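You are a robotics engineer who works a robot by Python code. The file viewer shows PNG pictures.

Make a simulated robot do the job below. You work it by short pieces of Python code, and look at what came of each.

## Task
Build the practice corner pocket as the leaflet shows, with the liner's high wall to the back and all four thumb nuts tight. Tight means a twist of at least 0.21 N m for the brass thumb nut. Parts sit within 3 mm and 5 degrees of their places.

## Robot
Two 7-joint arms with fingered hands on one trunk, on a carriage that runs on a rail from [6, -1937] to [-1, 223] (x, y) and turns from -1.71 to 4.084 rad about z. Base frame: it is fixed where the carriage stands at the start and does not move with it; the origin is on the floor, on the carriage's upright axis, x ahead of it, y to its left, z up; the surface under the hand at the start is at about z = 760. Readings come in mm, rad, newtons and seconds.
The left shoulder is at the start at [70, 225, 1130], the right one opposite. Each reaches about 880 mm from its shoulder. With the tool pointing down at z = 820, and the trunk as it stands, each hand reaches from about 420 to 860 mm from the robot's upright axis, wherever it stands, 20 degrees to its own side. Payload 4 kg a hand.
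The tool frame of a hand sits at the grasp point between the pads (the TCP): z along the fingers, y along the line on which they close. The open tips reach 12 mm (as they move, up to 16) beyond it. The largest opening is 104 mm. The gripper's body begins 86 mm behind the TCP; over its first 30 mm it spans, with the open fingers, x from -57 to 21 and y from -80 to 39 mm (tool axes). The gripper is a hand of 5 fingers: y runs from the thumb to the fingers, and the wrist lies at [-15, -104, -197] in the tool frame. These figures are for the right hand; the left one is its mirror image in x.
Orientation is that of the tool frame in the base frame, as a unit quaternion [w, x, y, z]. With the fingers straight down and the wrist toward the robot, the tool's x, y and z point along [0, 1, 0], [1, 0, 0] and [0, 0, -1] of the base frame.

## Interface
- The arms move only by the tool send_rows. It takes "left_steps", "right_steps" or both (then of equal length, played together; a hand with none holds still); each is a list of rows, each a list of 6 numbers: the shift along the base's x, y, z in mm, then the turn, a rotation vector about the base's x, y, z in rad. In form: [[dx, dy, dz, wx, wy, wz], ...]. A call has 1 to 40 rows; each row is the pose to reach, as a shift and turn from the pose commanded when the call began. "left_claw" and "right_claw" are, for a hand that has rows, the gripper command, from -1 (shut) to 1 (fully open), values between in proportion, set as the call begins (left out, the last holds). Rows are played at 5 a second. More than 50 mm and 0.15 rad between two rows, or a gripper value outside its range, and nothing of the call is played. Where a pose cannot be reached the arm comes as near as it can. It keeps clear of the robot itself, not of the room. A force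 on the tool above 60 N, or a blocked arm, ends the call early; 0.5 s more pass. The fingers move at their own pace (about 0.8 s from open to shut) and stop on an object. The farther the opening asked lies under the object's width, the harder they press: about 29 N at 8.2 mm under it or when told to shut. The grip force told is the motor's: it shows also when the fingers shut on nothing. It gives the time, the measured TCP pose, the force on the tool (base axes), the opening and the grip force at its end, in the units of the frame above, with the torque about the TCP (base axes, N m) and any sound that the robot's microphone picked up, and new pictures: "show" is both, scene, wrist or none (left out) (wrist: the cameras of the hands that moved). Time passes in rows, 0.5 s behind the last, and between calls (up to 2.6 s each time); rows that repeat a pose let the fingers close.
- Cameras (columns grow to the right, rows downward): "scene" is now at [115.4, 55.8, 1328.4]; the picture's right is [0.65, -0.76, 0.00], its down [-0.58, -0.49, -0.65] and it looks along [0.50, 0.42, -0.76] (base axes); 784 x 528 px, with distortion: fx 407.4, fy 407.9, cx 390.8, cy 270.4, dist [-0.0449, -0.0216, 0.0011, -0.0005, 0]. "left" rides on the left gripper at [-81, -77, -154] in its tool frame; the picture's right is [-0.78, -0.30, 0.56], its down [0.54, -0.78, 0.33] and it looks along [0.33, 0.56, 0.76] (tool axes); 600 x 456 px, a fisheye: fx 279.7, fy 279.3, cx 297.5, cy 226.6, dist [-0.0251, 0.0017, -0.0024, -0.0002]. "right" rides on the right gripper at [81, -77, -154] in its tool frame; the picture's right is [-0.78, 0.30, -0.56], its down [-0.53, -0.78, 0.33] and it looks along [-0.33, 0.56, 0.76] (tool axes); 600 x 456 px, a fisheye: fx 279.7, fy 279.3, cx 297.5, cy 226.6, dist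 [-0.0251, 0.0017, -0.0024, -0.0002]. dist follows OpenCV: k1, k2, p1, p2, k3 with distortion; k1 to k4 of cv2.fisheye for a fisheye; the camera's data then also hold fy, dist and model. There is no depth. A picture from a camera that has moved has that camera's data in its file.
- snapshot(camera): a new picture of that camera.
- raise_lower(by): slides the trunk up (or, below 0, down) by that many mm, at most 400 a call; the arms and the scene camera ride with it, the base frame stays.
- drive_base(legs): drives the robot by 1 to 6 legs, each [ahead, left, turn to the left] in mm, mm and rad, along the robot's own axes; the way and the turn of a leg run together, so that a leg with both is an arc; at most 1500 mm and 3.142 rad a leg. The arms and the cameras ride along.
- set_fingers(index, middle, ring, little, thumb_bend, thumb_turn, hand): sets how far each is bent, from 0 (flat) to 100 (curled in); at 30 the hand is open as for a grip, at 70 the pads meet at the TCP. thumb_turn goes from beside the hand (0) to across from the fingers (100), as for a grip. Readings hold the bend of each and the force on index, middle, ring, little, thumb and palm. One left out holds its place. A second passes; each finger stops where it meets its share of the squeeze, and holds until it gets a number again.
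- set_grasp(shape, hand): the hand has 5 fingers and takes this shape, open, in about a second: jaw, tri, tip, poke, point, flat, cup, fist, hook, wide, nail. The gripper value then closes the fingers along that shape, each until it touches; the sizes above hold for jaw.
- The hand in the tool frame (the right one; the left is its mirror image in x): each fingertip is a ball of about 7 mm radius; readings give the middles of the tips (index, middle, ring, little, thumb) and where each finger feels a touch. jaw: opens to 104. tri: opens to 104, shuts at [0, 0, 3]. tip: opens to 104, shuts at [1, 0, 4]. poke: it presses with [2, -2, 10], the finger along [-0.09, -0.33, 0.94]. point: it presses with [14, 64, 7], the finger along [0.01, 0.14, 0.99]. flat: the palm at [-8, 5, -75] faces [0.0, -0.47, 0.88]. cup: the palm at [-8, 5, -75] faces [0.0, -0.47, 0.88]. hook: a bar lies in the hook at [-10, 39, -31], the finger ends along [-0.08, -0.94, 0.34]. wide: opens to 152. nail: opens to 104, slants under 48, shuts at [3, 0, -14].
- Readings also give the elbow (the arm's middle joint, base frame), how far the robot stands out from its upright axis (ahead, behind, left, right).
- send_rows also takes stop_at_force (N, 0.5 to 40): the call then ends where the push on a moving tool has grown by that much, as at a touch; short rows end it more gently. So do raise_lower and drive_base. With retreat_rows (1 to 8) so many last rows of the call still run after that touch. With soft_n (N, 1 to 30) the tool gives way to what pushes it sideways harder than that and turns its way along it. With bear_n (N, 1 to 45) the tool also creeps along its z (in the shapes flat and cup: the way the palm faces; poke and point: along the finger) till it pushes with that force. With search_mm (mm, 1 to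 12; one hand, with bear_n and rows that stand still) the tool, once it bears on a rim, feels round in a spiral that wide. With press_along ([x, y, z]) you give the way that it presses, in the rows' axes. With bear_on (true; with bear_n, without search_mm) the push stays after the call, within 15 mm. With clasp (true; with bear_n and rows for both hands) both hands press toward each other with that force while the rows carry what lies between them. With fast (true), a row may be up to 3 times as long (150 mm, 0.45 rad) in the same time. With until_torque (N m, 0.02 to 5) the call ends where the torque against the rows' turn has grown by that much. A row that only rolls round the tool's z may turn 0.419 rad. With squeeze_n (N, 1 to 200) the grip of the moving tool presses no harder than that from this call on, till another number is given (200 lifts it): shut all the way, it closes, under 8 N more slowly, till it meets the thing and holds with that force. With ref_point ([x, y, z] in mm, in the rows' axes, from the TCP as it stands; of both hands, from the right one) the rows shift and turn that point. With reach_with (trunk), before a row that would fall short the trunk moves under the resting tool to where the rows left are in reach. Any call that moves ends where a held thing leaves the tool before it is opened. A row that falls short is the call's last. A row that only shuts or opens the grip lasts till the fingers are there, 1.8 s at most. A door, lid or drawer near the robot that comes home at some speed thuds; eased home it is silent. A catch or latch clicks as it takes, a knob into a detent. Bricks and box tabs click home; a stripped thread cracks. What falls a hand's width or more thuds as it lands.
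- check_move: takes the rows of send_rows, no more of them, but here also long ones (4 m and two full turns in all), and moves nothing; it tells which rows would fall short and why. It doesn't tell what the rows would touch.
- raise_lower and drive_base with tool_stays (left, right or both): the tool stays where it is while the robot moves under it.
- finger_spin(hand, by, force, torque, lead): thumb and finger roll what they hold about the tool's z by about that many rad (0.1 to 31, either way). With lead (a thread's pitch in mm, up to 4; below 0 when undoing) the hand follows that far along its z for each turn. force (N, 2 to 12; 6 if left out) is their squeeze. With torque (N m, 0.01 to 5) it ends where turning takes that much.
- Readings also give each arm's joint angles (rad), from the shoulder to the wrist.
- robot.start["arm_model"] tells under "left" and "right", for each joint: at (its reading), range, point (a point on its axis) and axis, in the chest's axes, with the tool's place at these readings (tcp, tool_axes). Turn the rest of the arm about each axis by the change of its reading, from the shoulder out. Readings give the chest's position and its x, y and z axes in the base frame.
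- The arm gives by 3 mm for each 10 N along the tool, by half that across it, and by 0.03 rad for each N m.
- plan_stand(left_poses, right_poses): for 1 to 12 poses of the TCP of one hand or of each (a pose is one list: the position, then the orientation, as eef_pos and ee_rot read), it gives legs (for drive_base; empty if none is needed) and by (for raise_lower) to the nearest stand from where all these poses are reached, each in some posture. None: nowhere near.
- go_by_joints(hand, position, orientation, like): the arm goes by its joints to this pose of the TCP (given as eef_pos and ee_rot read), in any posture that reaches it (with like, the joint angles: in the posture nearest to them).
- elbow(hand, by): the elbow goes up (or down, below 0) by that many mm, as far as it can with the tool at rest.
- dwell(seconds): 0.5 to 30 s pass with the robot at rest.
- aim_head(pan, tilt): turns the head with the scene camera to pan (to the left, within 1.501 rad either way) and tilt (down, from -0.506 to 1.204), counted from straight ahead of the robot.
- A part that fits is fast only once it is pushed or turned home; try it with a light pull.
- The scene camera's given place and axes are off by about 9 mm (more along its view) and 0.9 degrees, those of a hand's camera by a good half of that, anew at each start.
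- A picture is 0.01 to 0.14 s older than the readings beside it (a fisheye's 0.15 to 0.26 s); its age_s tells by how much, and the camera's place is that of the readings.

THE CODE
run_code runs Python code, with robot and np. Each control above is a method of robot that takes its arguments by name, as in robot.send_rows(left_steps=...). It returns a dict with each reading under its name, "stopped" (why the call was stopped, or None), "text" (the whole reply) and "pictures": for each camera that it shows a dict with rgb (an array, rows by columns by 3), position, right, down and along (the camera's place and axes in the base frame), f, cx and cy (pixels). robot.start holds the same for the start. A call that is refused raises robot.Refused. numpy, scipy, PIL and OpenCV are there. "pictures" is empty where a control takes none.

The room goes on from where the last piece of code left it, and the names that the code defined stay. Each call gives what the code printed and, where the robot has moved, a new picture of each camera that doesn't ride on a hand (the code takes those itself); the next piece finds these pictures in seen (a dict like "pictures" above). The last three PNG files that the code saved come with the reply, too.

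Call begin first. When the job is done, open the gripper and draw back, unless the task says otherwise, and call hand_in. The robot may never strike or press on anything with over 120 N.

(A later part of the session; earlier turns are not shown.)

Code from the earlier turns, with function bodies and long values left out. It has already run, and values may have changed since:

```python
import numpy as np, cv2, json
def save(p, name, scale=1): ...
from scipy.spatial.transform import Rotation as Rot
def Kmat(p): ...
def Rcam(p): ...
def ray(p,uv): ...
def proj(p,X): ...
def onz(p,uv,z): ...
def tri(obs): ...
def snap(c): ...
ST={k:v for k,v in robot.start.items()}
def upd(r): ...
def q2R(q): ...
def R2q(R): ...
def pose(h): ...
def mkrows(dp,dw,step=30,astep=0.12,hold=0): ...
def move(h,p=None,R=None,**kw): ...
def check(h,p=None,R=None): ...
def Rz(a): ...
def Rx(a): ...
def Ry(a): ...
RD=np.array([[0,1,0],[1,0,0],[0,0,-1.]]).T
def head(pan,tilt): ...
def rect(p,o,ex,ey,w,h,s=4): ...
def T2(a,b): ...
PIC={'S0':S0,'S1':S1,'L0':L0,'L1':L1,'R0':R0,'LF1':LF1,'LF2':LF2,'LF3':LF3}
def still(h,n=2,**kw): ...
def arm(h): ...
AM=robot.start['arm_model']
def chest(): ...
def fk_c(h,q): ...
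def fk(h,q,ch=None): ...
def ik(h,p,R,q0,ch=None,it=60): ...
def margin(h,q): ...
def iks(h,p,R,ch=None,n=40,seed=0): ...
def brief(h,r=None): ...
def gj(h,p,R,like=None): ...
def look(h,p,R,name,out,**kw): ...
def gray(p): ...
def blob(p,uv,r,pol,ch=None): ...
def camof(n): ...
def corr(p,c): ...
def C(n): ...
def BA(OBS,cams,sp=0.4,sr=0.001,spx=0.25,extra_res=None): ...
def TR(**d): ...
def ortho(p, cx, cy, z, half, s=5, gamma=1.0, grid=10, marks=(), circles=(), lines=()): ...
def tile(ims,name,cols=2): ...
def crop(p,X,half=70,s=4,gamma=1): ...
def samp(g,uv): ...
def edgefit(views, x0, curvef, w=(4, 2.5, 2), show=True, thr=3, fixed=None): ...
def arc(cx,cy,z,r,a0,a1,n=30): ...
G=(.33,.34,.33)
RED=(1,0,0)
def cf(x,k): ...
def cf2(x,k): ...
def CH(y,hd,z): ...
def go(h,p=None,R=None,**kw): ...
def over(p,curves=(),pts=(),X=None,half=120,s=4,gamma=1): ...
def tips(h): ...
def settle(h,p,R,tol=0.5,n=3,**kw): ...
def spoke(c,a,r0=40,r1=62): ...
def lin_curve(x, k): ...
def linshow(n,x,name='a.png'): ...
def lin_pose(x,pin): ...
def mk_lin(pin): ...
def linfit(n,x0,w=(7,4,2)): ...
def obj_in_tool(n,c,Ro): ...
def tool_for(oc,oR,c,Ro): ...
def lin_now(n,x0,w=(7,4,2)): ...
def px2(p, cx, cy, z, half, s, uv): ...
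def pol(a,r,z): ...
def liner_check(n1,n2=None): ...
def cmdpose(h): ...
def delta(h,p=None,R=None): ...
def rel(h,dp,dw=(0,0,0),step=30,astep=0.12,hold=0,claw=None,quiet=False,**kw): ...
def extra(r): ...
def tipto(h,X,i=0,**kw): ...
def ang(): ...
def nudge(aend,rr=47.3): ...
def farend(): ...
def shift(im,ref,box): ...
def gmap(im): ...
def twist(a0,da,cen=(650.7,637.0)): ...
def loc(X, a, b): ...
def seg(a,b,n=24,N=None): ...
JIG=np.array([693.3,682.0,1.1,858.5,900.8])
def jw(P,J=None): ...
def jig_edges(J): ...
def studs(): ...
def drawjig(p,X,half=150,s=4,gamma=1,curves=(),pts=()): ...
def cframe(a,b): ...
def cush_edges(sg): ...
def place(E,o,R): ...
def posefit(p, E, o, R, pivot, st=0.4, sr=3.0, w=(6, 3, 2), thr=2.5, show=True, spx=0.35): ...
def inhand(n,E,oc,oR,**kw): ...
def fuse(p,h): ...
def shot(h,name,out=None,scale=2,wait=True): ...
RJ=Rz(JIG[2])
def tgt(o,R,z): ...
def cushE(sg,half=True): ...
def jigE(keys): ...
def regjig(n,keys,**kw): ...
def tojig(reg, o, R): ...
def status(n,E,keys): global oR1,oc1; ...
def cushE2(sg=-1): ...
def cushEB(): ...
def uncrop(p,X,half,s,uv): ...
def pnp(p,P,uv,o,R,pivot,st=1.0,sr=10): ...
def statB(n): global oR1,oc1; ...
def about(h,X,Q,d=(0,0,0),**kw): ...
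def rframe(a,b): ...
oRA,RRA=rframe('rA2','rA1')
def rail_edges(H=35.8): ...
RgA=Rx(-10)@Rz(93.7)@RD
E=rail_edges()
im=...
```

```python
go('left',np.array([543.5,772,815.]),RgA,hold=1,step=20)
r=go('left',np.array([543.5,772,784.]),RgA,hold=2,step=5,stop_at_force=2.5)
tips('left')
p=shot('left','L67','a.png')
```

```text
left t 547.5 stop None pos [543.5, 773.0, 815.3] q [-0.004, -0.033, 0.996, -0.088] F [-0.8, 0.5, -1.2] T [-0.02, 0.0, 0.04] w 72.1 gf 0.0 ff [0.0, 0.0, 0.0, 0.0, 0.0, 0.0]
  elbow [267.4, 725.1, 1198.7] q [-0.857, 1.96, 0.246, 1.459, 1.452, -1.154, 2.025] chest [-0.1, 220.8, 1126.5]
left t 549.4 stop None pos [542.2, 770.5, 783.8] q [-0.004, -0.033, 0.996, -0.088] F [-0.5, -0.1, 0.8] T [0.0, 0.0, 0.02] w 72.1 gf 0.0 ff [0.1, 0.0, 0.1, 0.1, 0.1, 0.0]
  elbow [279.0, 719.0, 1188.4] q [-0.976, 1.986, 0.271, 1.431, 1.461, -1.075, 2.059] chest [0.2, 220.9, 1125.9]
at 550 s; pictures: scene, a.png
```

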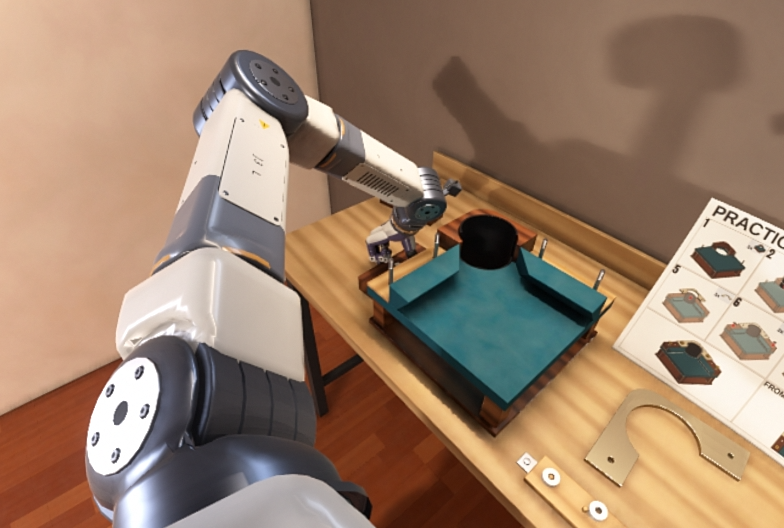

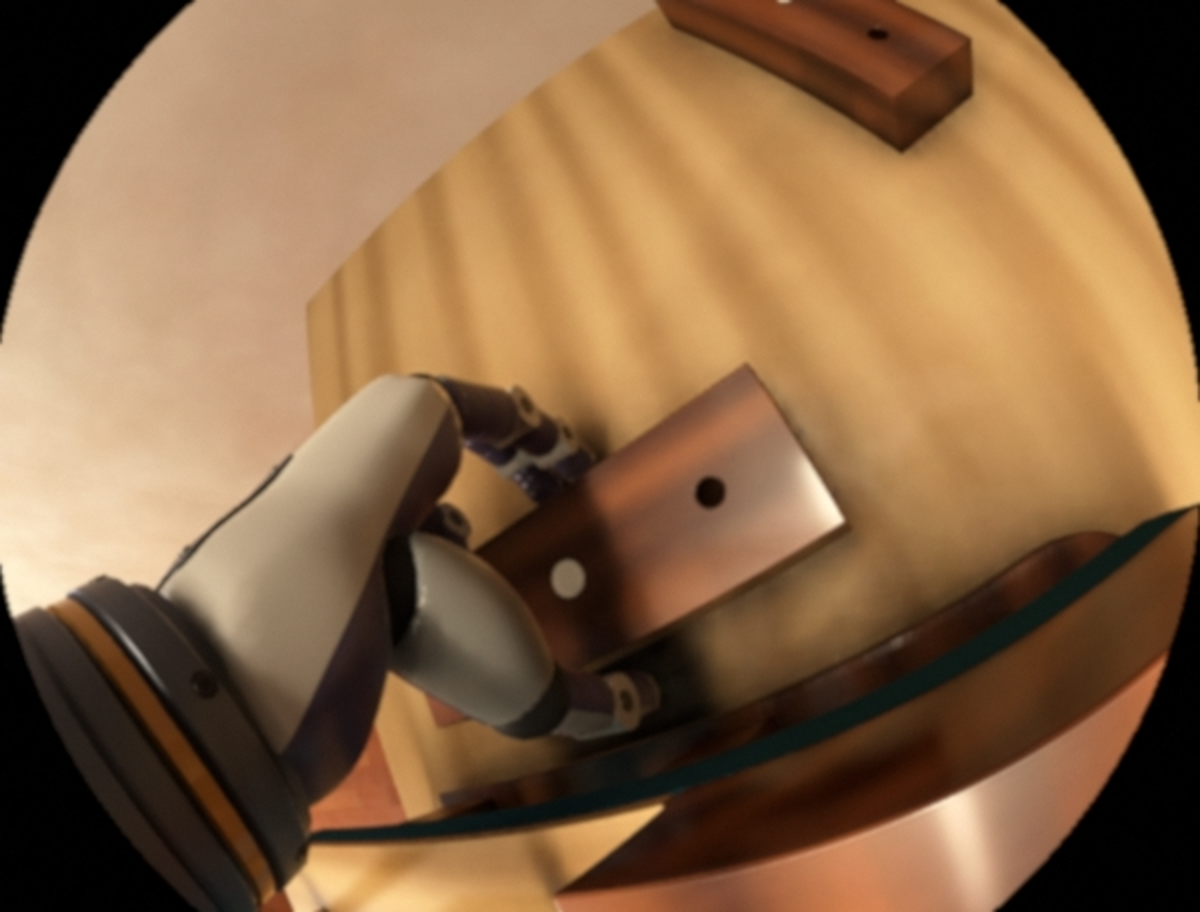

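```python
still('left',6,left_claw=-0.5,squeeze_n=20)
print(tips('left'))
p=shot('left','L68')
rel('left',[0,2,8],step=3,hold=3)
print(ST['left_mean force'])
p=shot('left','L69')
tile([over(C(n),[e[0]@RRA.T+oRA+d for e in E.values()],X=oRA+d,half=150,s=2.6) for n,d in (('L68',0),('L69',np.array([0,2,8])))],'a.png',2)
```

```text
[[548.938 801.877 774.236]
 [531.071 800.87  774.766]
 [517.768 774.493 848.443]
 [507.016 774.625 854.235]
 [543.517 737.14  786.91 ]]
left t 554.0 stop None pos [544.3, 773.3, 791.8] q [-0.004, -0.029, 0.996, -0.087] F [-0.6, 0.1, -2.5] T [0.02, 0.03, 0.0] w 47.8 gf 20.0 ff [9.1, 10.6, 0.0, 0.0, 19.4, 0.0]
  >> left_touch: [[-8.4, 27.5, 4.9], [7.6, 29.1, 4.5], -, -, [0.6, -29.1, 2.3]]
[-0.07, 0.17, -2.27]
at 555 s; pictures: scene, a.png
```

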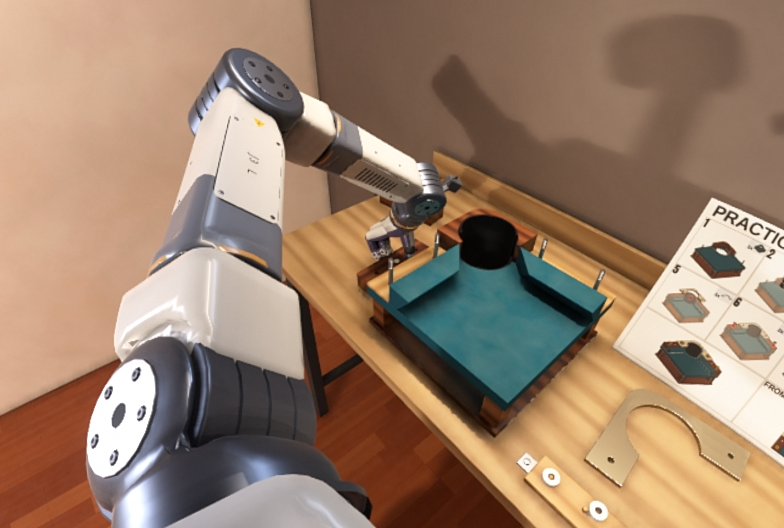

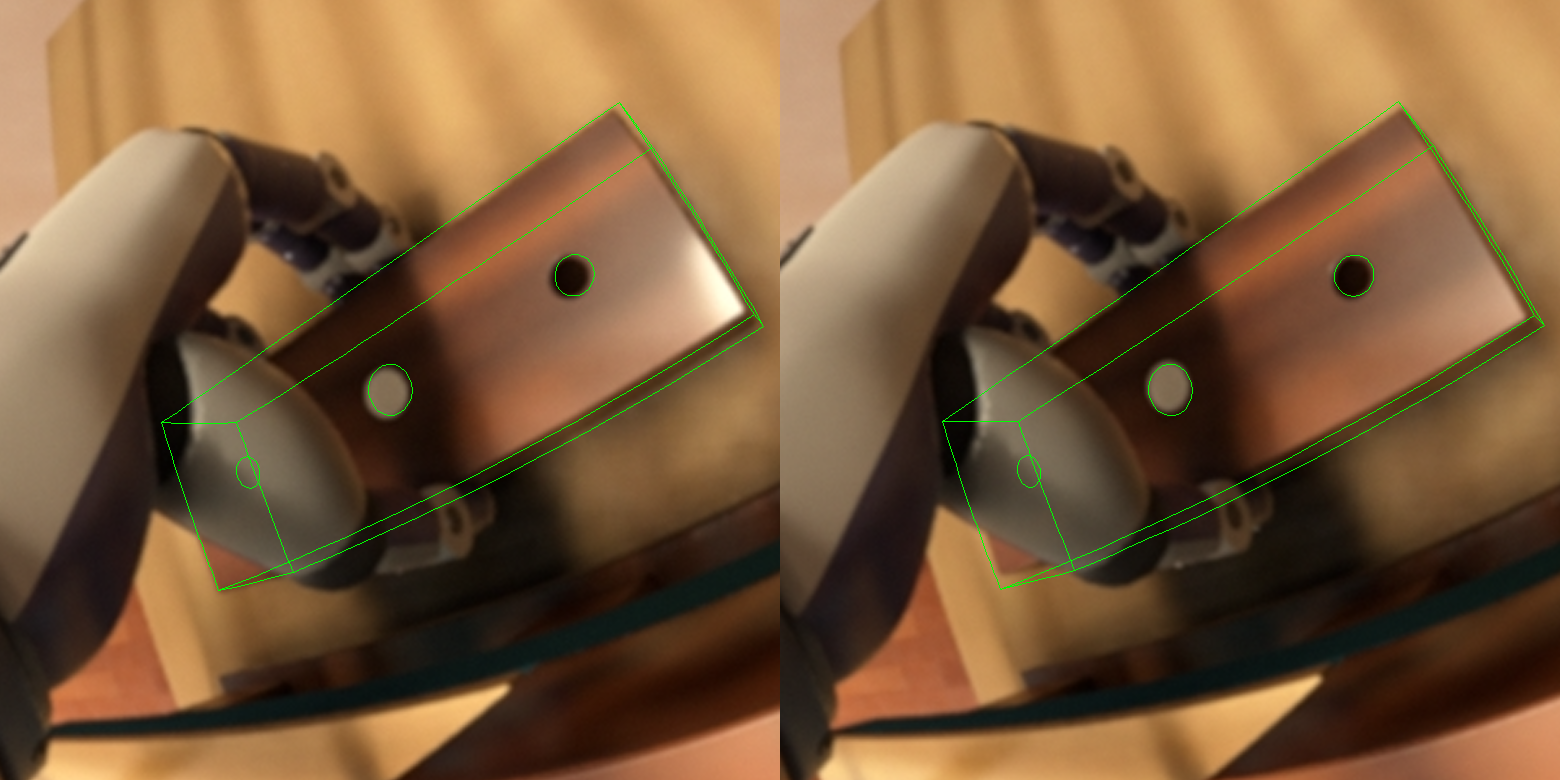

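```python
def railE(H=35.8,cw=G):
    return [seg([-29,0,0],[-29,82,0],24,[-1,0,0])+(0,cw),
       seg([-26,85,0],[26,85,0],16,[0,1,0])+(0,cw),
       seg([29,32,-H],[29,82,-H],14,[1,0,0])+(0,cw),
       arc(0,55,0,4.5,0,360,24)+(1,RED), arc(0,0,0,6.5,0,360,24)+(-1,G),
       seg([29,25,0],[29,82,0],14,[1,0,0])+(0,RED)]
print([np.round(e[1][0],2) for e in railE()])
ER=railE()
for n,d in (('L67',0),('L68',0),('L69',np.array([0,2,8]))):
    p,R=PIC[n]['tcp']
    o1,R1_=posefit(C(n),ER,oRA+d,RRA,oRA+d-[0,0,12],st=1.0,sr=2.0,w=(3,2))
    print(n,o1.round(2),np.degrees(Rot.from_matrix(R1_@RRA.T).as_rotvec()).round(2), (R.T@(o1-p)).round(2))
```

```text
[array([-1.,  0.,  0.]), array([0., 1., 0.]), array([1., 0., 0.]), array([1., 0., 0.]), array([1., 0., 0.]), array([1., 0., 0.])]
posefit [-2.99 -0.36 -0.92 -0.35  3.38  0.71] [(20, 0.18), (15, -0.19), (14, 0.09), (24, -0.27), (24, 0.07), (14, 0.34)]
L67 [541.23 770.13 794.86] [-0.35  3.38  0.71] [  2.27  -1.73 -10.32]
posefit [-2.69  0.02 -1.04 -0.43  3.35  1.5 ] [(20, 0.4), (15, -0.17), (14, 0.15), (24, -0.24), (24, 0.11), (14, 0.32)]
L68 [541.52 770.53 794.74] [-0.43  3.35  1.5 ] [  2.01  -1.7  -10.26]
posefit [-1.97  1.4  -1.98 -1.84  1.94 -0.62] [(20, 0.01), (15, -0.05), (14, 0.2), (24, -0.27), (24, -0.0), (14, 0.16)]
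L69 [541.95 774.19 801.8 ] [-1.84  1.94 -0.62] [  3.27  -0.93 -10.13]
at 555 s; pictures: none, as the robot has not moved
```

```python
def railE2(m,H=35.8):
    w2,L,wb,rh,rd,w0,hy,hx=m
    return [seg([-w2,0,0],[-w2,80,0],24,[-1,0,0])+(0,G),
       seg([-24,L,0],[24,L,0],16,[0,1,0])+(0,G),
       seg([wb,32,-H],[wb,80,-H],14,[1,0,0])+(0,G),
       arc(hx,hy,0,rh,0,360,24)+(1,RED), arc(0,0,0,rd,0,360,24)+(-1,G),
       seg([w0,25,0],[w0,80,0],14,[1,0,0])+(0,RED)]
def cf(x,key):
    e=railE2(x[3:])[key]; R=Rz(x[2]-90); o=np.array([x[0],x[1],795.8])
    return e[0]@R.T+o,e[1]@R.T
for n in ('L66','L67','L68'):
    ks=[0,1,3,4,5] if n=='L66' else range(6)
    x=edgefit([(C(n),k,ER[k][2],ER[k][3]) for k in ks],[543,770.4,3.7,29,85,29,4.5,6.5,29,55,0],cf,w=(3,2,1.5),fixed=[0,0,0,0,0,.01,0,0,0,0,100])
    if n=='L68': m68=x
```

```text
fit [542.75 770.91   3.36  27.9   84.76  29.     4.5    6.51  27.85  55.25  -0.  ] rms 0.39 [(23, 0.07), (16, 0.05), (24, -0.01), (24, -0.03), (14, 0.01)]
fit [541.73 769.74   3.53  28.06  84.78  28.11   4.51   6.45  28.06  55.19   0.  ] rms 0.3 [(20, 0.0), (15, 0.04), (14, 0.01), (24, -0.01), (24, 0.03), (14, -0.02)]
fit [541.95 770.14   4.18  28.19  84.79  28.1    4.53   6.43  27.87  55.35   0.  ] rms 0.32 [(22, -0.01), (15, 0.11), (14, -0.02), (24, 0.0), (24, -0.05), (14, 0.0)]
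at 555 s; pictures: none, as the robot has not moved
```

```python
ER=railE2([28.05,84.8,28.05,4.5,6.47,28.0,55.25,0])
oA0=np.array([541.9,770.1,795.8]); RA0=Rz(4.0-90)
for n,d in (('L67',0),('L68',0),('L69',np.array([0,2,8]))):
    p,R=PIC[n]['tcp']
    o1,R1_=posefit(C(n),ER,oA0+d,RA0,oA0+d-[0,0,12],st=0.7,sr=2.0,w=(3,2))
    print(n,o1.round(2),np.degrees(Rot.from_matrix(R1_@RA0.T).as_rotvec()).round(2), (R.T@(o1-p)).round(2))
oc,oR=R.T@(o1-p),R.T@R1_
go('left',np.array([543.5,782,860.]),RgA,step=15)
go('left',np.array([530,782,965.]),RgA,step=20,hold=2)
shot('left','L70','a.png')
oc,oR,o,Ro=inhand('L70',ER,oc,oR,w=(3,2)); print(oc.round(2),o.round(1),np.degrees(Rot.from_matrix(Ro@RA0.T).as_rotvec()).round(2))
```

```text
posefit [-0.12 -0.34  0.09  0.03 -0.13 -0.57] [(20, -0.03), (16, -0.07), (14, 0.06), (24, -0.01), (24, -0.08), (14, 0.01)]
L67 [541.76 769.75 795.89] [ 0.03 -0.13 -0.57] [  1.78  -2.31 -11.28]
posefit [ 0.14  0.07  0.06 -0.07 -0.12  0.17] [(21, -0.17), (16, 0.11), (14, -0.04), (24, -0.07), (24, 0.04), (14, 0.09)]
L68 [542.01 770.19 795.86] [-0.07 -0.12  0.17] [  1.56  -2.25 -11.31]
posefit [ 0.92  1.33 -0.84 -1.79 -1.33 -1.83] [(21, -0.02), (15, 0.1), (14, -0.01), (24, -0.02), (24, -0.03), (14, -0.06)]
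L69 [542.55 773.81 802.95] [-1.79 -1.33 -1.83] [  2.7   -1.54 -11.19]
left t 556.1 stop None pos [543.6, 781.8, 859.3] q [-0.004, -0.029, 0.996, -0.087] F [0.9, -0.1, -2.6] T [0.02, 0.0, 0.01] w 47.9 gf 20.8 ff [9.1, 9.8, 0.0, 0.0, 18.9, 0.0]
  >> left_touch: [[-8.8, 27.6, 5.5], [8.1, 28.9, 5.2], -, -, [1.0, -29.6, 2.4]]
  elbow [244.5, 729.1, 1208.1] q [-0.684, 1.922, 0.208, 1.471, 1.442, -1.264, 1.943] chest [0.5, 221.1, 1125.9]
left t 558.0 stop None pos [529.8, 781.6, 964.9] q [-0.004, -0.029, 0.996, -0.087] F [-0.2, 0.0, -2.1] T [0.02, -0.02, 0.01] w 47.9 gf 20.4 ff [9.7, 9.5, 0.0, 0.0, 18.9, 0.0]
  >> left_touch: [[-8.3, 28.9, 4.9], [9.4, 28.5, 4.4], -, -, [0.1, -28.7, 2.7]]
  elbow [204.9, 743.2, 1225.0] q [-0.3, 1.888, 0.127, 1.529, 1.429, -1.532, 1.833] chest [0.6, 221.2, 1125.9]
posefit [ 0.41  0.19 -0.22  0.87  0.92  1.6 ] [(21, 0.13), (14, 0.06), (14, 0.08), (24, -0.03), (24, -0.06), (14, 0.0)]
[  2.1   -1.63 -11.01] [528.2 781.3 975.9] [-0.9  -0.41 -0.21]
at 559 s; pictures: scene, a.png
```

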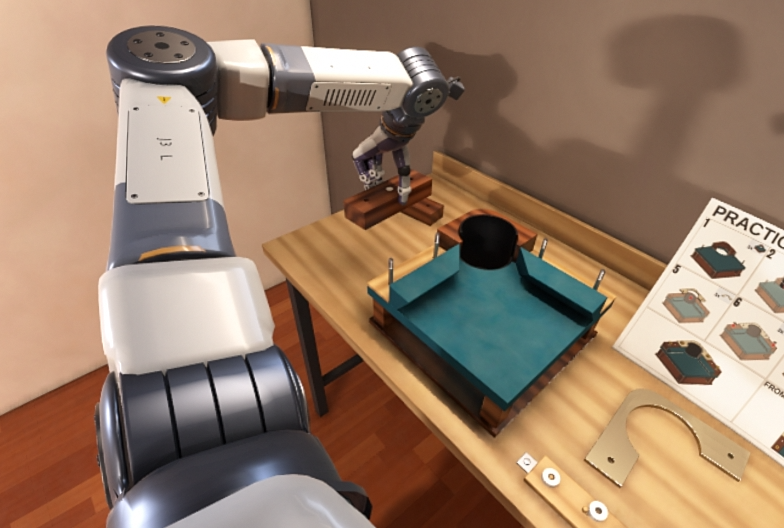

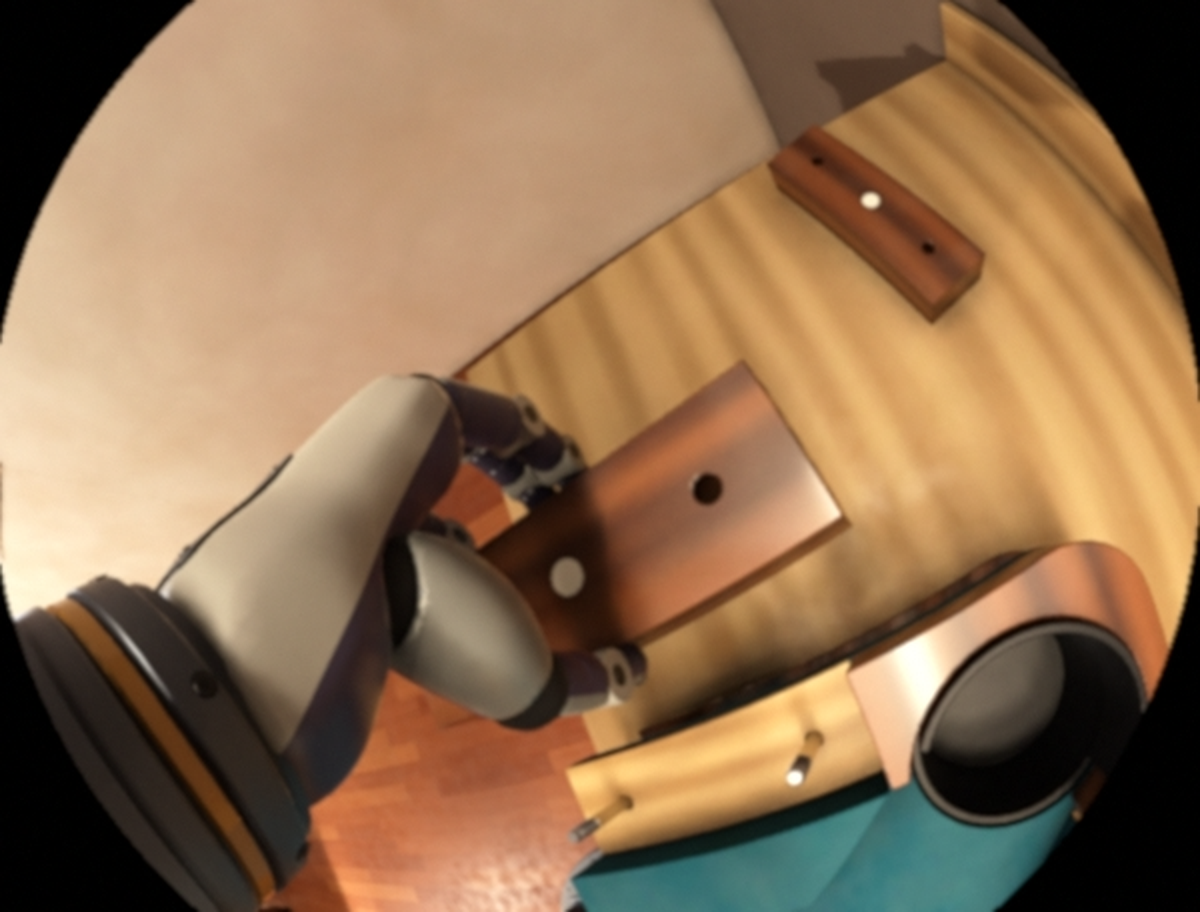

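```python
oT=jw(np.array([-191,0,0.])); RT=Rz(JIG[2]-90)
pp,RR=tgt(oT,RT,920+10+35.8); print(pp)
go('left',pp+[0,0,15],RR,step=20)
go('left',pp,RR,step=10,hold=3)
def railcheck(n,half=190,s=3):
    global oc,oR
    shot('left',n)
    oc,oR,o,Ro=inhand(n,ER,oc,oR,w=(3,2))
    hb=[o+Ro@np.array([0,sg*55,-35.8]) for sg in (-1,1)]
    print('oc',oc.round(2),'o',o.round(1),'rot',np.degrees(Rot.from_matrix(Ro@RT.T).as_rotvec()).round(2),'holes',np.round(hb,2))
    drawjig(C(n),o+Ro@np.array([10,30,-20]),half=half,s=s,curves=[e[0]@Ro.T+o for e in ER]).save('a.png')
    return o,Ro,hb
o,Ro,hb=railcheck('L71'); print(studs())
```

```text
[504.218 678.233 954.634]
left t 560.3 stop None pos [503.3, 678.7, 968.8] q [-0.007, -0.008, 0.997, -0.079] F [0.3, -0.5, -2.0] T [0.0, 0.01, 0.01] w 47.4 gf 20.1 ff [9.0, 10.0, 0.0, 0.0, 19.1, 0.0]
  >> left_touch: [[-7.8, 28.1, 5.4], [9.7, 28.4, 5.7], -, -, [1.0, -29.9, 2.1]]
  elbow [206.7, 738.1, 1240.6] q [-0.274, 1.939, 0.164, 1.852, 1.466, -1.616, 2.103] chest [0.4, 221.0, 1125.9]
left t 561.5 stop None pos [503.9, 677.7, 953.9] q [-0.007, -0.008, 0.997, -0.079] F [0.6, -0.2, -1.5] T [0.0, -0.02, 0.0] w 47.5 gf 19.8 ff [9.3, 9.6, 0.0, 0.0, 18.9, 0.1]
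  >> left_touch: [[-7.5, 27.9, 4.5], [9.0, 28.2, 4.8], -, -, [0.7, -30.2, 2.5]]
  elbow [206.2, 736.4, 1235.4] q [-0.3, 1.93, 0.161, 1.861, 1.45, -1.593, 2.122] chest [0.5, 221.1, 1125.9]
posefit [ 0.16 -0.68  0.16 -0.45  0.64 -0.85] [(21, 0.11), (16, -0.18), (14, 0.01), (24, -0.08), (24, 0.14), (14, -0.18)]
oc [  1.79  -2.2  -11.1 ] o [503.2 677.1 965.4] rot [-0.49  0.44 -0.69] holes [[447.93 676.37 930.06]
 [557.93 677.15 929.21]]
[[447.345 677.277 919.5  ]
 [557.325 679.389 919.5  ]
 [695.911 546.025 919.5  ]
 [698.023 436.045 919.5  ]]
at 562 s; pictures: scene, a.png
```

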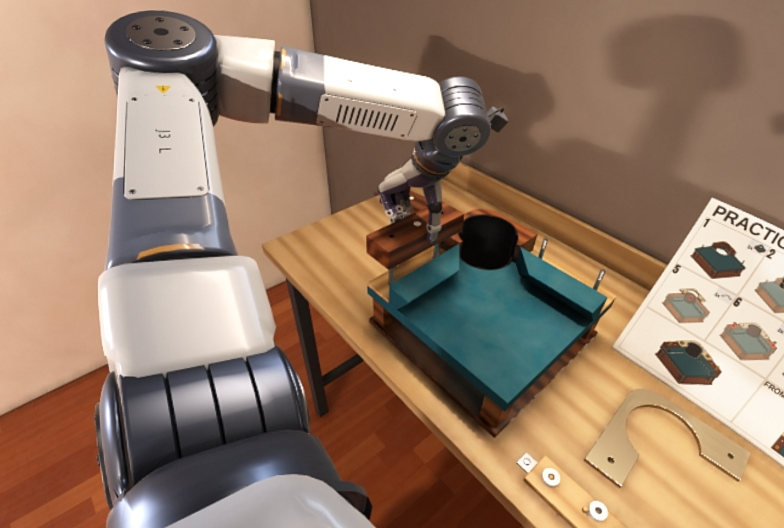

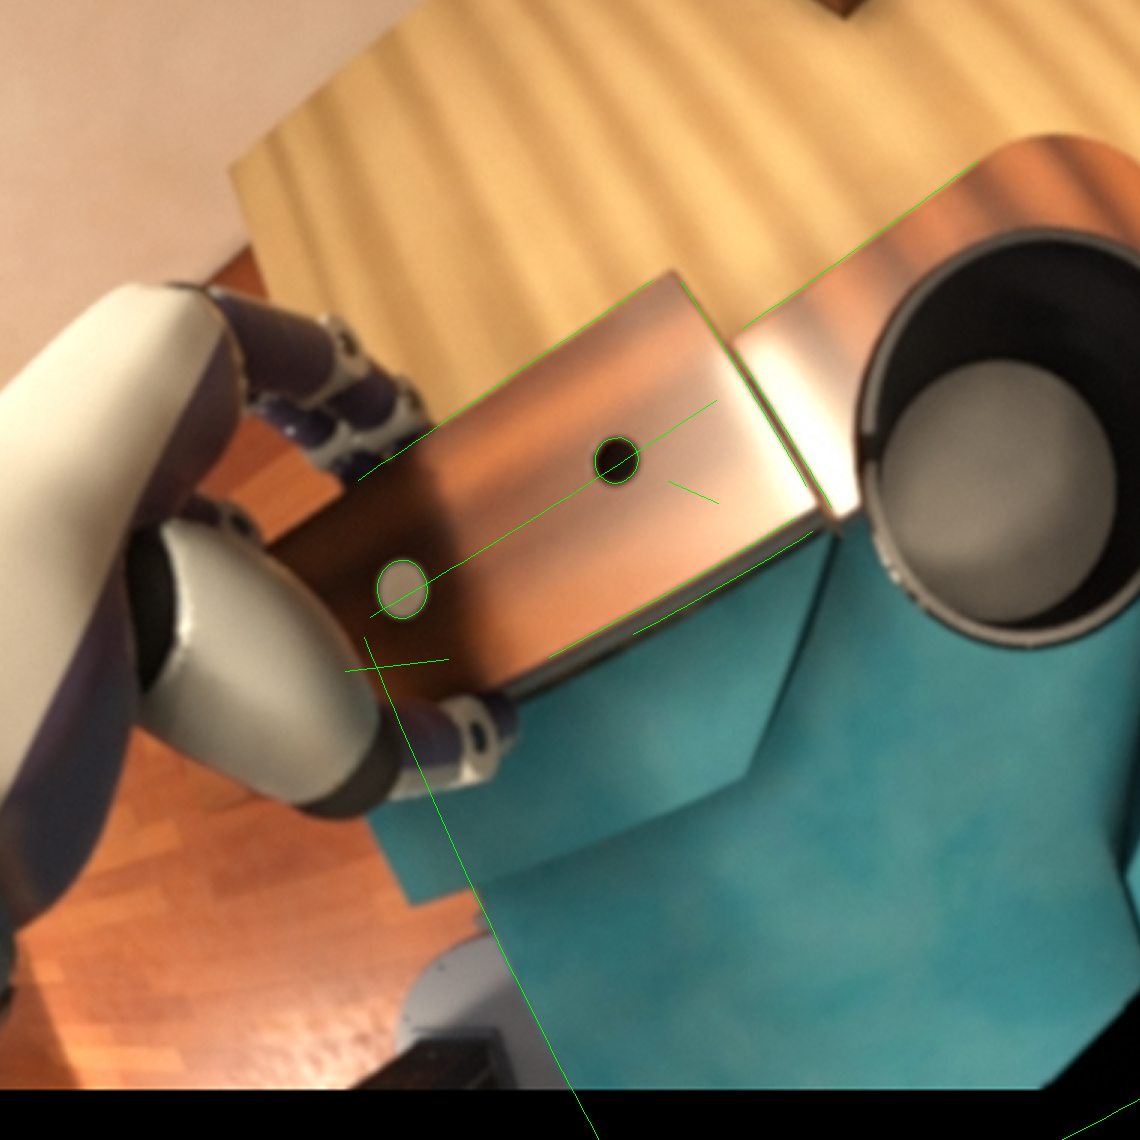

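```python
for n in ('L68','L69','L70','L71'):
    cam=C(n); p,R=PIC[n]['tcp']
    out=[]
    for e in (ER[3],ER[4]):
        o1,R1_=posefit(cam,[e],p+R@oc,R@oR,p,st=2,sr=0.01,w=(4,2),show=False)
        out.append(proj(cam,e[0][:-1].mean(0)@R1_.T+o1)[0].round(2))
    print(n,out)
```

```text
L68 [array([354.41, 244.14]), array([283.54, 288.56])]
L69 [array([353.06, 246.55]), array([282.18, 288.38])]
L70 [array([353.37, 244.16]), array([282.98, 288.17])]
L71 [array([354.85, 245.77]), array([283.36, 288.66])]
at 562 s; pictures: none, as the robot has not moved
```

```python
res=[]
for i in range(4):
    n='L72'; shot('left',n)
    a,b,o,Ro=inhand(n,ER,oc,oR,w=(3,2),show=False)
    reg=regjig(n,['bl','be1','mouth'],show=(i==0))
    oj,Rj=tojig(reg,o,Ro)
    print(a.round(2),np.degrees(Rot.from_matrix(Ro@RT.T).as_rotvec()).round(2),'world',np.round([o+Ro@np.array([0,sg*55,-35.8]) for sg in (-1,1)],1).tolist(),'jig',np.round([oj+Rj@np.array([0,sg*55,-35.8]) for sg in (-1,1)],1).tolist(), ST['left_finger_force'] if 'left_finger_force' in ST else '')
    still('left',1)
```

```text
posefit [-0.05 -0.28  1.03 -0.04  0.04 -0.06] [(20, -0.09), (14, 0.07), (23, -0.13)]
[  1.78  -2.23 -11.18] [-0.46  0.41 -0.72] world [[447.9, 676.4, 930.1], [557.9, 677.1, 929.3]] jig [[-245.3, -0.6, 929.0], [-135.3, -1.9, 928.3]] 
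[  1.79  -2.21 -11.18] [-0.59  0.42 -0.71] world [[447.9, 676.4, 930.1], [557.9, 677.1, 929.3]] jig [[-245.4, -0.9, 929.2], [-135.4, -2.1, 928.4]] 
[  1.77  -2.22 -11.26] [-0.56  0.38 -0.74] world [[447.9, 676.4, 930.2], [557.9, 677.1, 929.4]] jig [[-245.3, -0.7, 929.0], [-135.3, -2.0, 928.3]] 
[  1.79  -2.19 -11.22] [-0.65  0.39 -0.74] world [[447.9, 676.3, 930.1], [557.9, 677.0, 929.4]] jig [[-245.3, -0.8, 929.2], [-135.3, -2.1, 928.5]]
at 566 s; pictures: scene
```

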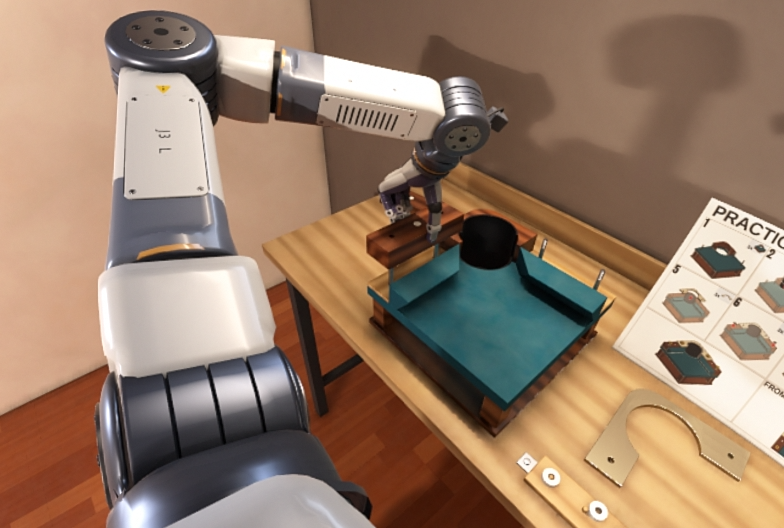

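```python
def railreg(n,keys,ocen,Rt,show=True):
    global oc,oR
    shot('left',n)
    oc,oR,o,Ro=inhand(n,ER,oc,oR,w=(3,2),show=False)
    reg=regjig(n,keys,show=show)
    oj,Rj=tojig(reg,o,Ro)
    print('oc',oc.round(2),'rot',np.degrees(Rot.from_matrix(Ro@Rt.T).as_rotvec()).round(2),'world',np.round([o+Ro@np.array([0,sg*55,-35.8]) for sg in (-1,1)],1).tolist(),'jig',np.round([oj+Rj@np.array([0,sg*55,-35.8]) for sg in (-1,1)],1).tolist())
    drawjig(C(n),o+Ro@np.array([10,30,-20]),half=190,s=2.5,curves=[e[0]@Ro.T+o for e in ER]).save('a.png')
    return o,Ro,oj,Rj
def correct(oj,Rj,ot,Rt,zb,**kw):
    # move so that rail (jig coords oj,Rj) gets to ot (xy), Rt with bottom at zb
    p,R=pose('left'); ow=RJ@oj+[JIG[0],JIG[1],0]; Rw=RJ@Rj
    otw=jw(np.array([ot[0],ot[1],zb+35.8])); Qc=Rt@Rw.T
    pn=otw+Qc@(p-ow)
    return rel('left',pn-p,Rot.from_matrix(Qc).as_rotvec(),**kw)
correct(oj,Rj,[-191.4,0],RT,923.5,step=3,hold=3)
o,Ro,oj,Rj=railreg('L73',['bl','be1','mouth'],None,RT)
```

```text
left t 566.8 stop None pos [501.8, 679.0, 949.1] q [-0.005, -0.012, 0.997, -0.077] F [0.4, -0.7, -2.5] T [-0.03, 0.02, -0.02] w 47.5 gf 20.0 ff [9.3, 9.6, 0.1, 0.1, 18.9, 0.1]
  >> left_touch: [[-7.3, 27.7, 5.3], [9.0, 28.4, 4.9], -, -, [1.4, -30.2, 2.3]]
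posefit [-0.21 -0.29  1.48 -0.04  0.13 -0.22] [(20, -0.06), (14, 0.21), (24, -0.15)]
oc [  1.82  -2.2  -11.21] rot [-0.09  0.28 -0.22] world [[446.0, 676.8, 925.5], [556.0, 678.5, 925.0]] jig [[-246.8, -0.5, 923.7], [-136.8, -0.5, 923.5]]
at 567 s; pictures: scene, a.png
```

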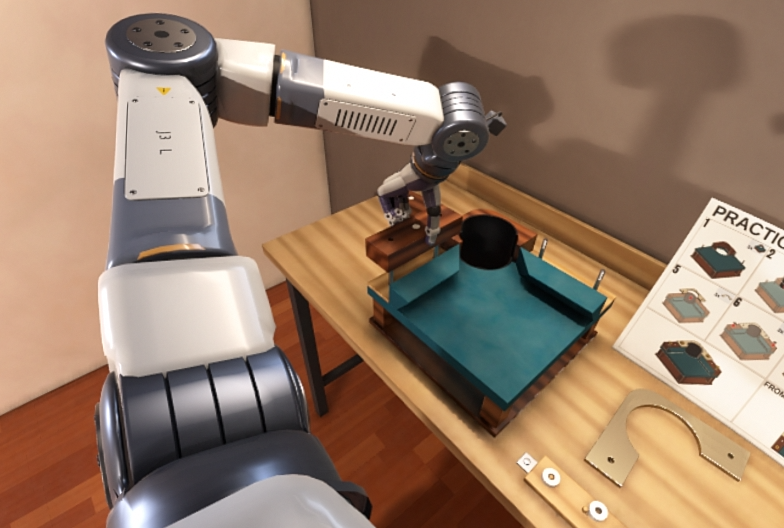

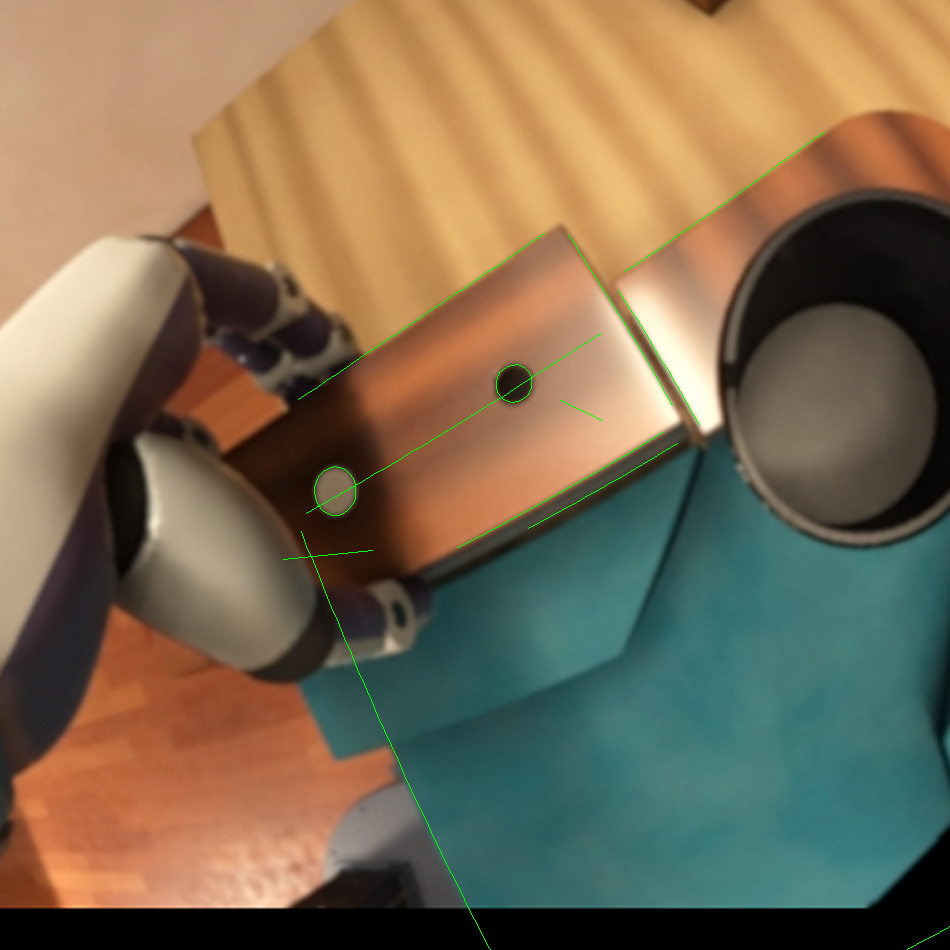

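```python
r=rel('left',[0.2,0.4,-14],step=1.5,hold=2,stop_at_force=3)
print(ST.get('left_mean force'))
o,Ro,oj,Rj=railreg('L74',['bl','be1','mouth'],None,RT)
```

```text
left t 570.0 stop None pos [504.1, 679.7, 935.2] q [-0.005, -0.012, 0.997, -0.077] F [-0.1, -0.3, -2.1] T [0.0, -0.02, 0.0] w 47.5 gf 19.5 ff [9.4, 9.3, 0.0, 0.1, 18.7, 0.0]
  >> left_touch: [[-8.1, 28.8, 5.0], [7.8, 28.2, 5.0], -, -, [-0.1, -29.8, 2.0]]
[-0.1, -0.11, -2.15]
posefit [ 0.09  0.06  1.15 -0.    0.05 -0.27] [(20, -0.12), (14, 0.14), (23, -0.14)]
oc [  1.68  -2.23 -11.2 ] rot [-0.02  0.07 -0.48] world [[448.3, 678.9, 911.0], [558.3, 680.1, 910.9]] jig [[-245.1, 0.9, 909.7], [-135.1, 0.5, 909.7]]
at 571 s; pictures: scene, a.png
```

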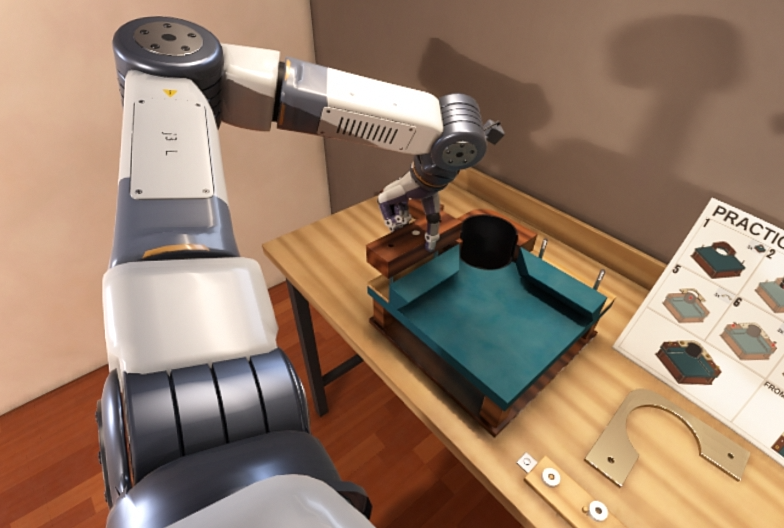

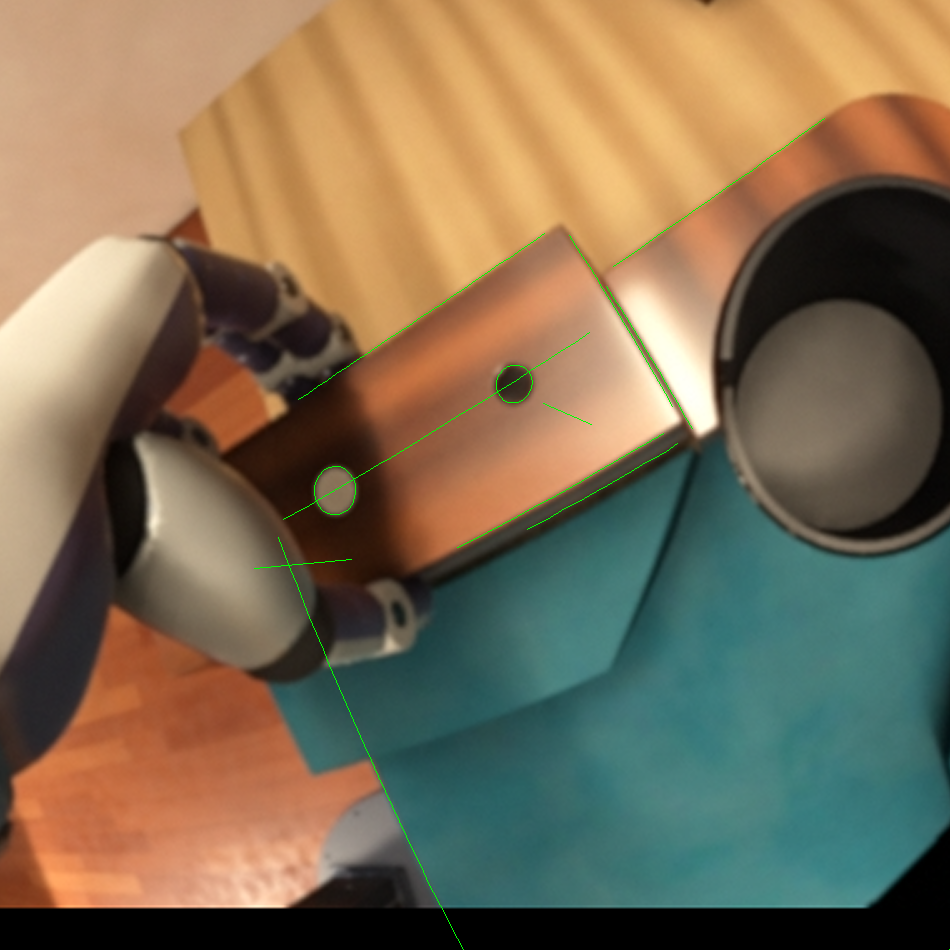

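```python
r=rel('left',[-1.2,-0.4,-3],step=1.5,hold=1,stop_at_force=4)
r=rel('left',[0,0,-12],step=1.5,hold=2,stop_at_force=4)
print(ST.get('left_mean force'))
if not r['stopped']:
    r=rel('left',[0,0,-22],step=2,hold=2,stop_at_force=4)
    print(ST.get('left_mean force'))
o,Ro,oj,Rj=railreg('L75',['bl','mouth'],None,RT)
print(tips('left'))
```

```text
left t 571.6 stop None pos [502.5, 678.6, 932.3] q [-0.004, -0.011, 0.997, -0.075] F [0.6, -0.7, -1.7] T [0.01, 0.0, 0.02] w 47.5 gf 19.8 ff [9.4, 9.2, 0.1, 0.0, 18.6, 0.1]
  >> left_touch: [[-7.6, 28.0, 4.6], [8.0, 28.5, 4.9], -, -, [1.2, -30.5, 1.8]]
left t 573.8 stop None pos [502.3, 679.4, 920.5] q [-0.003, -0.012, 0.997, -0.077] F [0.6, 0.1, -2.9] T [-0.01, 0.01, 0.02] w 47.5 gf 20.0 ff [9.4, 9.2, 0.0, 0.1, 18.6, 0.0]
  >> left_touch: [[-8.7, 27.7, 4.6], [7.7, 28.0, 4.4], -, -, [0.3, -29.3, 1.8]]
[-0.32, 0.1, -1.96]
left t 576.2 stop stopped in row 9 (left hand): the force on the tool changed by as much as was asked; the commanded pose now lies on the row's line, as far along as the tool got pos [501.2, 679.7, 907.4] q [-0.003, -0.012, 0.997, -0.077] F [-0.5, -0.2, -2.1] T [-0.02, -0.02, -0.01] w 47.1 gf 19.5 ff [9.4, 8.7, 0.0, 0.0, 18.7, 0.0]
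  >> left_touch: [[-10.0, 28.4, 4.4], [7.8, 27.3, 4.6], -, -, [-0.2, -30.2, 2.3]] | stopped in row 9 (left hand): the force on the tool changed by as much as was asked; the commanded pose now lies on the row's line, as far along as the tool got
[-0.32, 0.1, -1.96]
posefit [-0.98  0.36  1.94  0.02  0.05 -0.02] [(20, -0.12), (24, -0.04)]
oc [  1.4   -2.09 -11.33] rot [-0.77 -0.5  -0.35] world [[446.2, 678.4, 883.2], [556.2, 679.9, 884.1]] jig [[-246.0, 0.7, 881.1], [-136.0, 0.0, 882.1]]
[[509.614 710.387 898.36 ]
 [491.805 710.562 898.408]
 [476.708 684.245 973.808]
 [464.758 683.614 978.813]
 [502.712 645.773 909.04 ]]
at 577 s; pictures: scene, a.png
```

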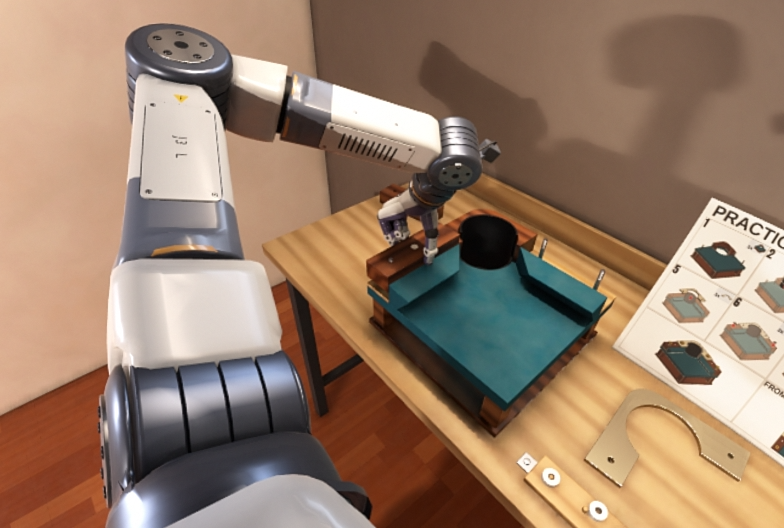

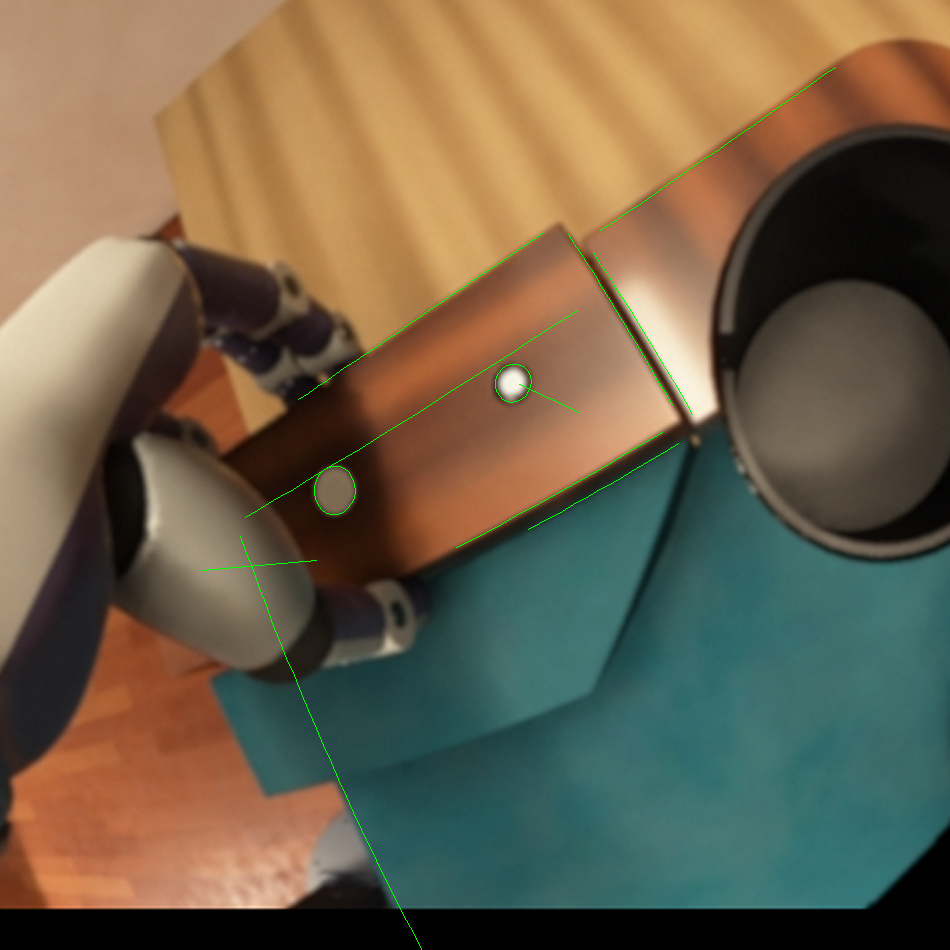

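```python
rel('left',[0,0,1.5],step=1.5,hold=1)
still('left',3,squeeze_n=3)
still('left',3,squeeze_n=1)
brief('left')
still('left',4,left_claw=0.35)
brief('left'); print(ST.get('sound'))
rel('left',[0,0,50],step=10,hold=2)
shot('left','L76')
oF=jw(np.array([-191,0,900.1]))
E=rail_edges(); 
def rail_curves(o,R): return [e[0]@R.T+o for e in ER]+[arc(0,-55,0,4.5,0,360,24)[0]@R.T+o]
over(C('L76'),rail_curves(oF,RT),X=oF+[30,0,0],half=170,s=3.5).save('a.png')
```

```text
left t 577.2 stop None pos [502.2, 680.1, 908.8] q [-0.003, -0.012, 0.997, -0.077] F [0.4, 0.1, -3.4] T [0.0, 0.0, 0.01] w 47.3 gf 20.1 ff [9.7, 9.0, 0.0, 0.0, 18.9, 0.0]
  >> left_touch: [[-9.2, 27.7, 5.3], [8.8, 28.0, 4.9], -, -, [-0.4, -29.7, 2.1]]
left t 579.5 stop None pos [501.2, 679.6, 907.5] q [-0.004, -0.012, 0.997, -0.075] F [-0.8, 0.2, -1.7] T [-0.02, -0.01, 0.0] w 53.5 gf 1.0 ff [1.0, 1.5, 0.0, 0.0, 2.0, 0.0]
  >> left_touch: [[-9.4, 28.6, 5.2], [7.6, 27.5, 5.0], -, -, [-0.1, -28.5, 3.1]]
left t 581.0 stop None pos [500.9, 679.2, 907.1] q [-0.004, -0.012, 0.997, -0.075] F [-0.2, -0.9, 0.0] T [0.0, 0.01, 0.03] w 71.1 gf 0.0 ff [0.0, 0.1, 0.0, 0.0, 0.1, 0.0]
None
left t 582.5 stop None pos [501.5, 680.5, 958.9] q [-0.004, -0.012, 0.997, -0.075] F [0.0, 0.4, -0.4] T [0.01, 0.0, -0.02] w 71.1 gf 0.1 ff [0.0, 0.0, 0.1, 0.0, 0.0, 0.0]
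at 583 s; pictures: scene, a.png
```

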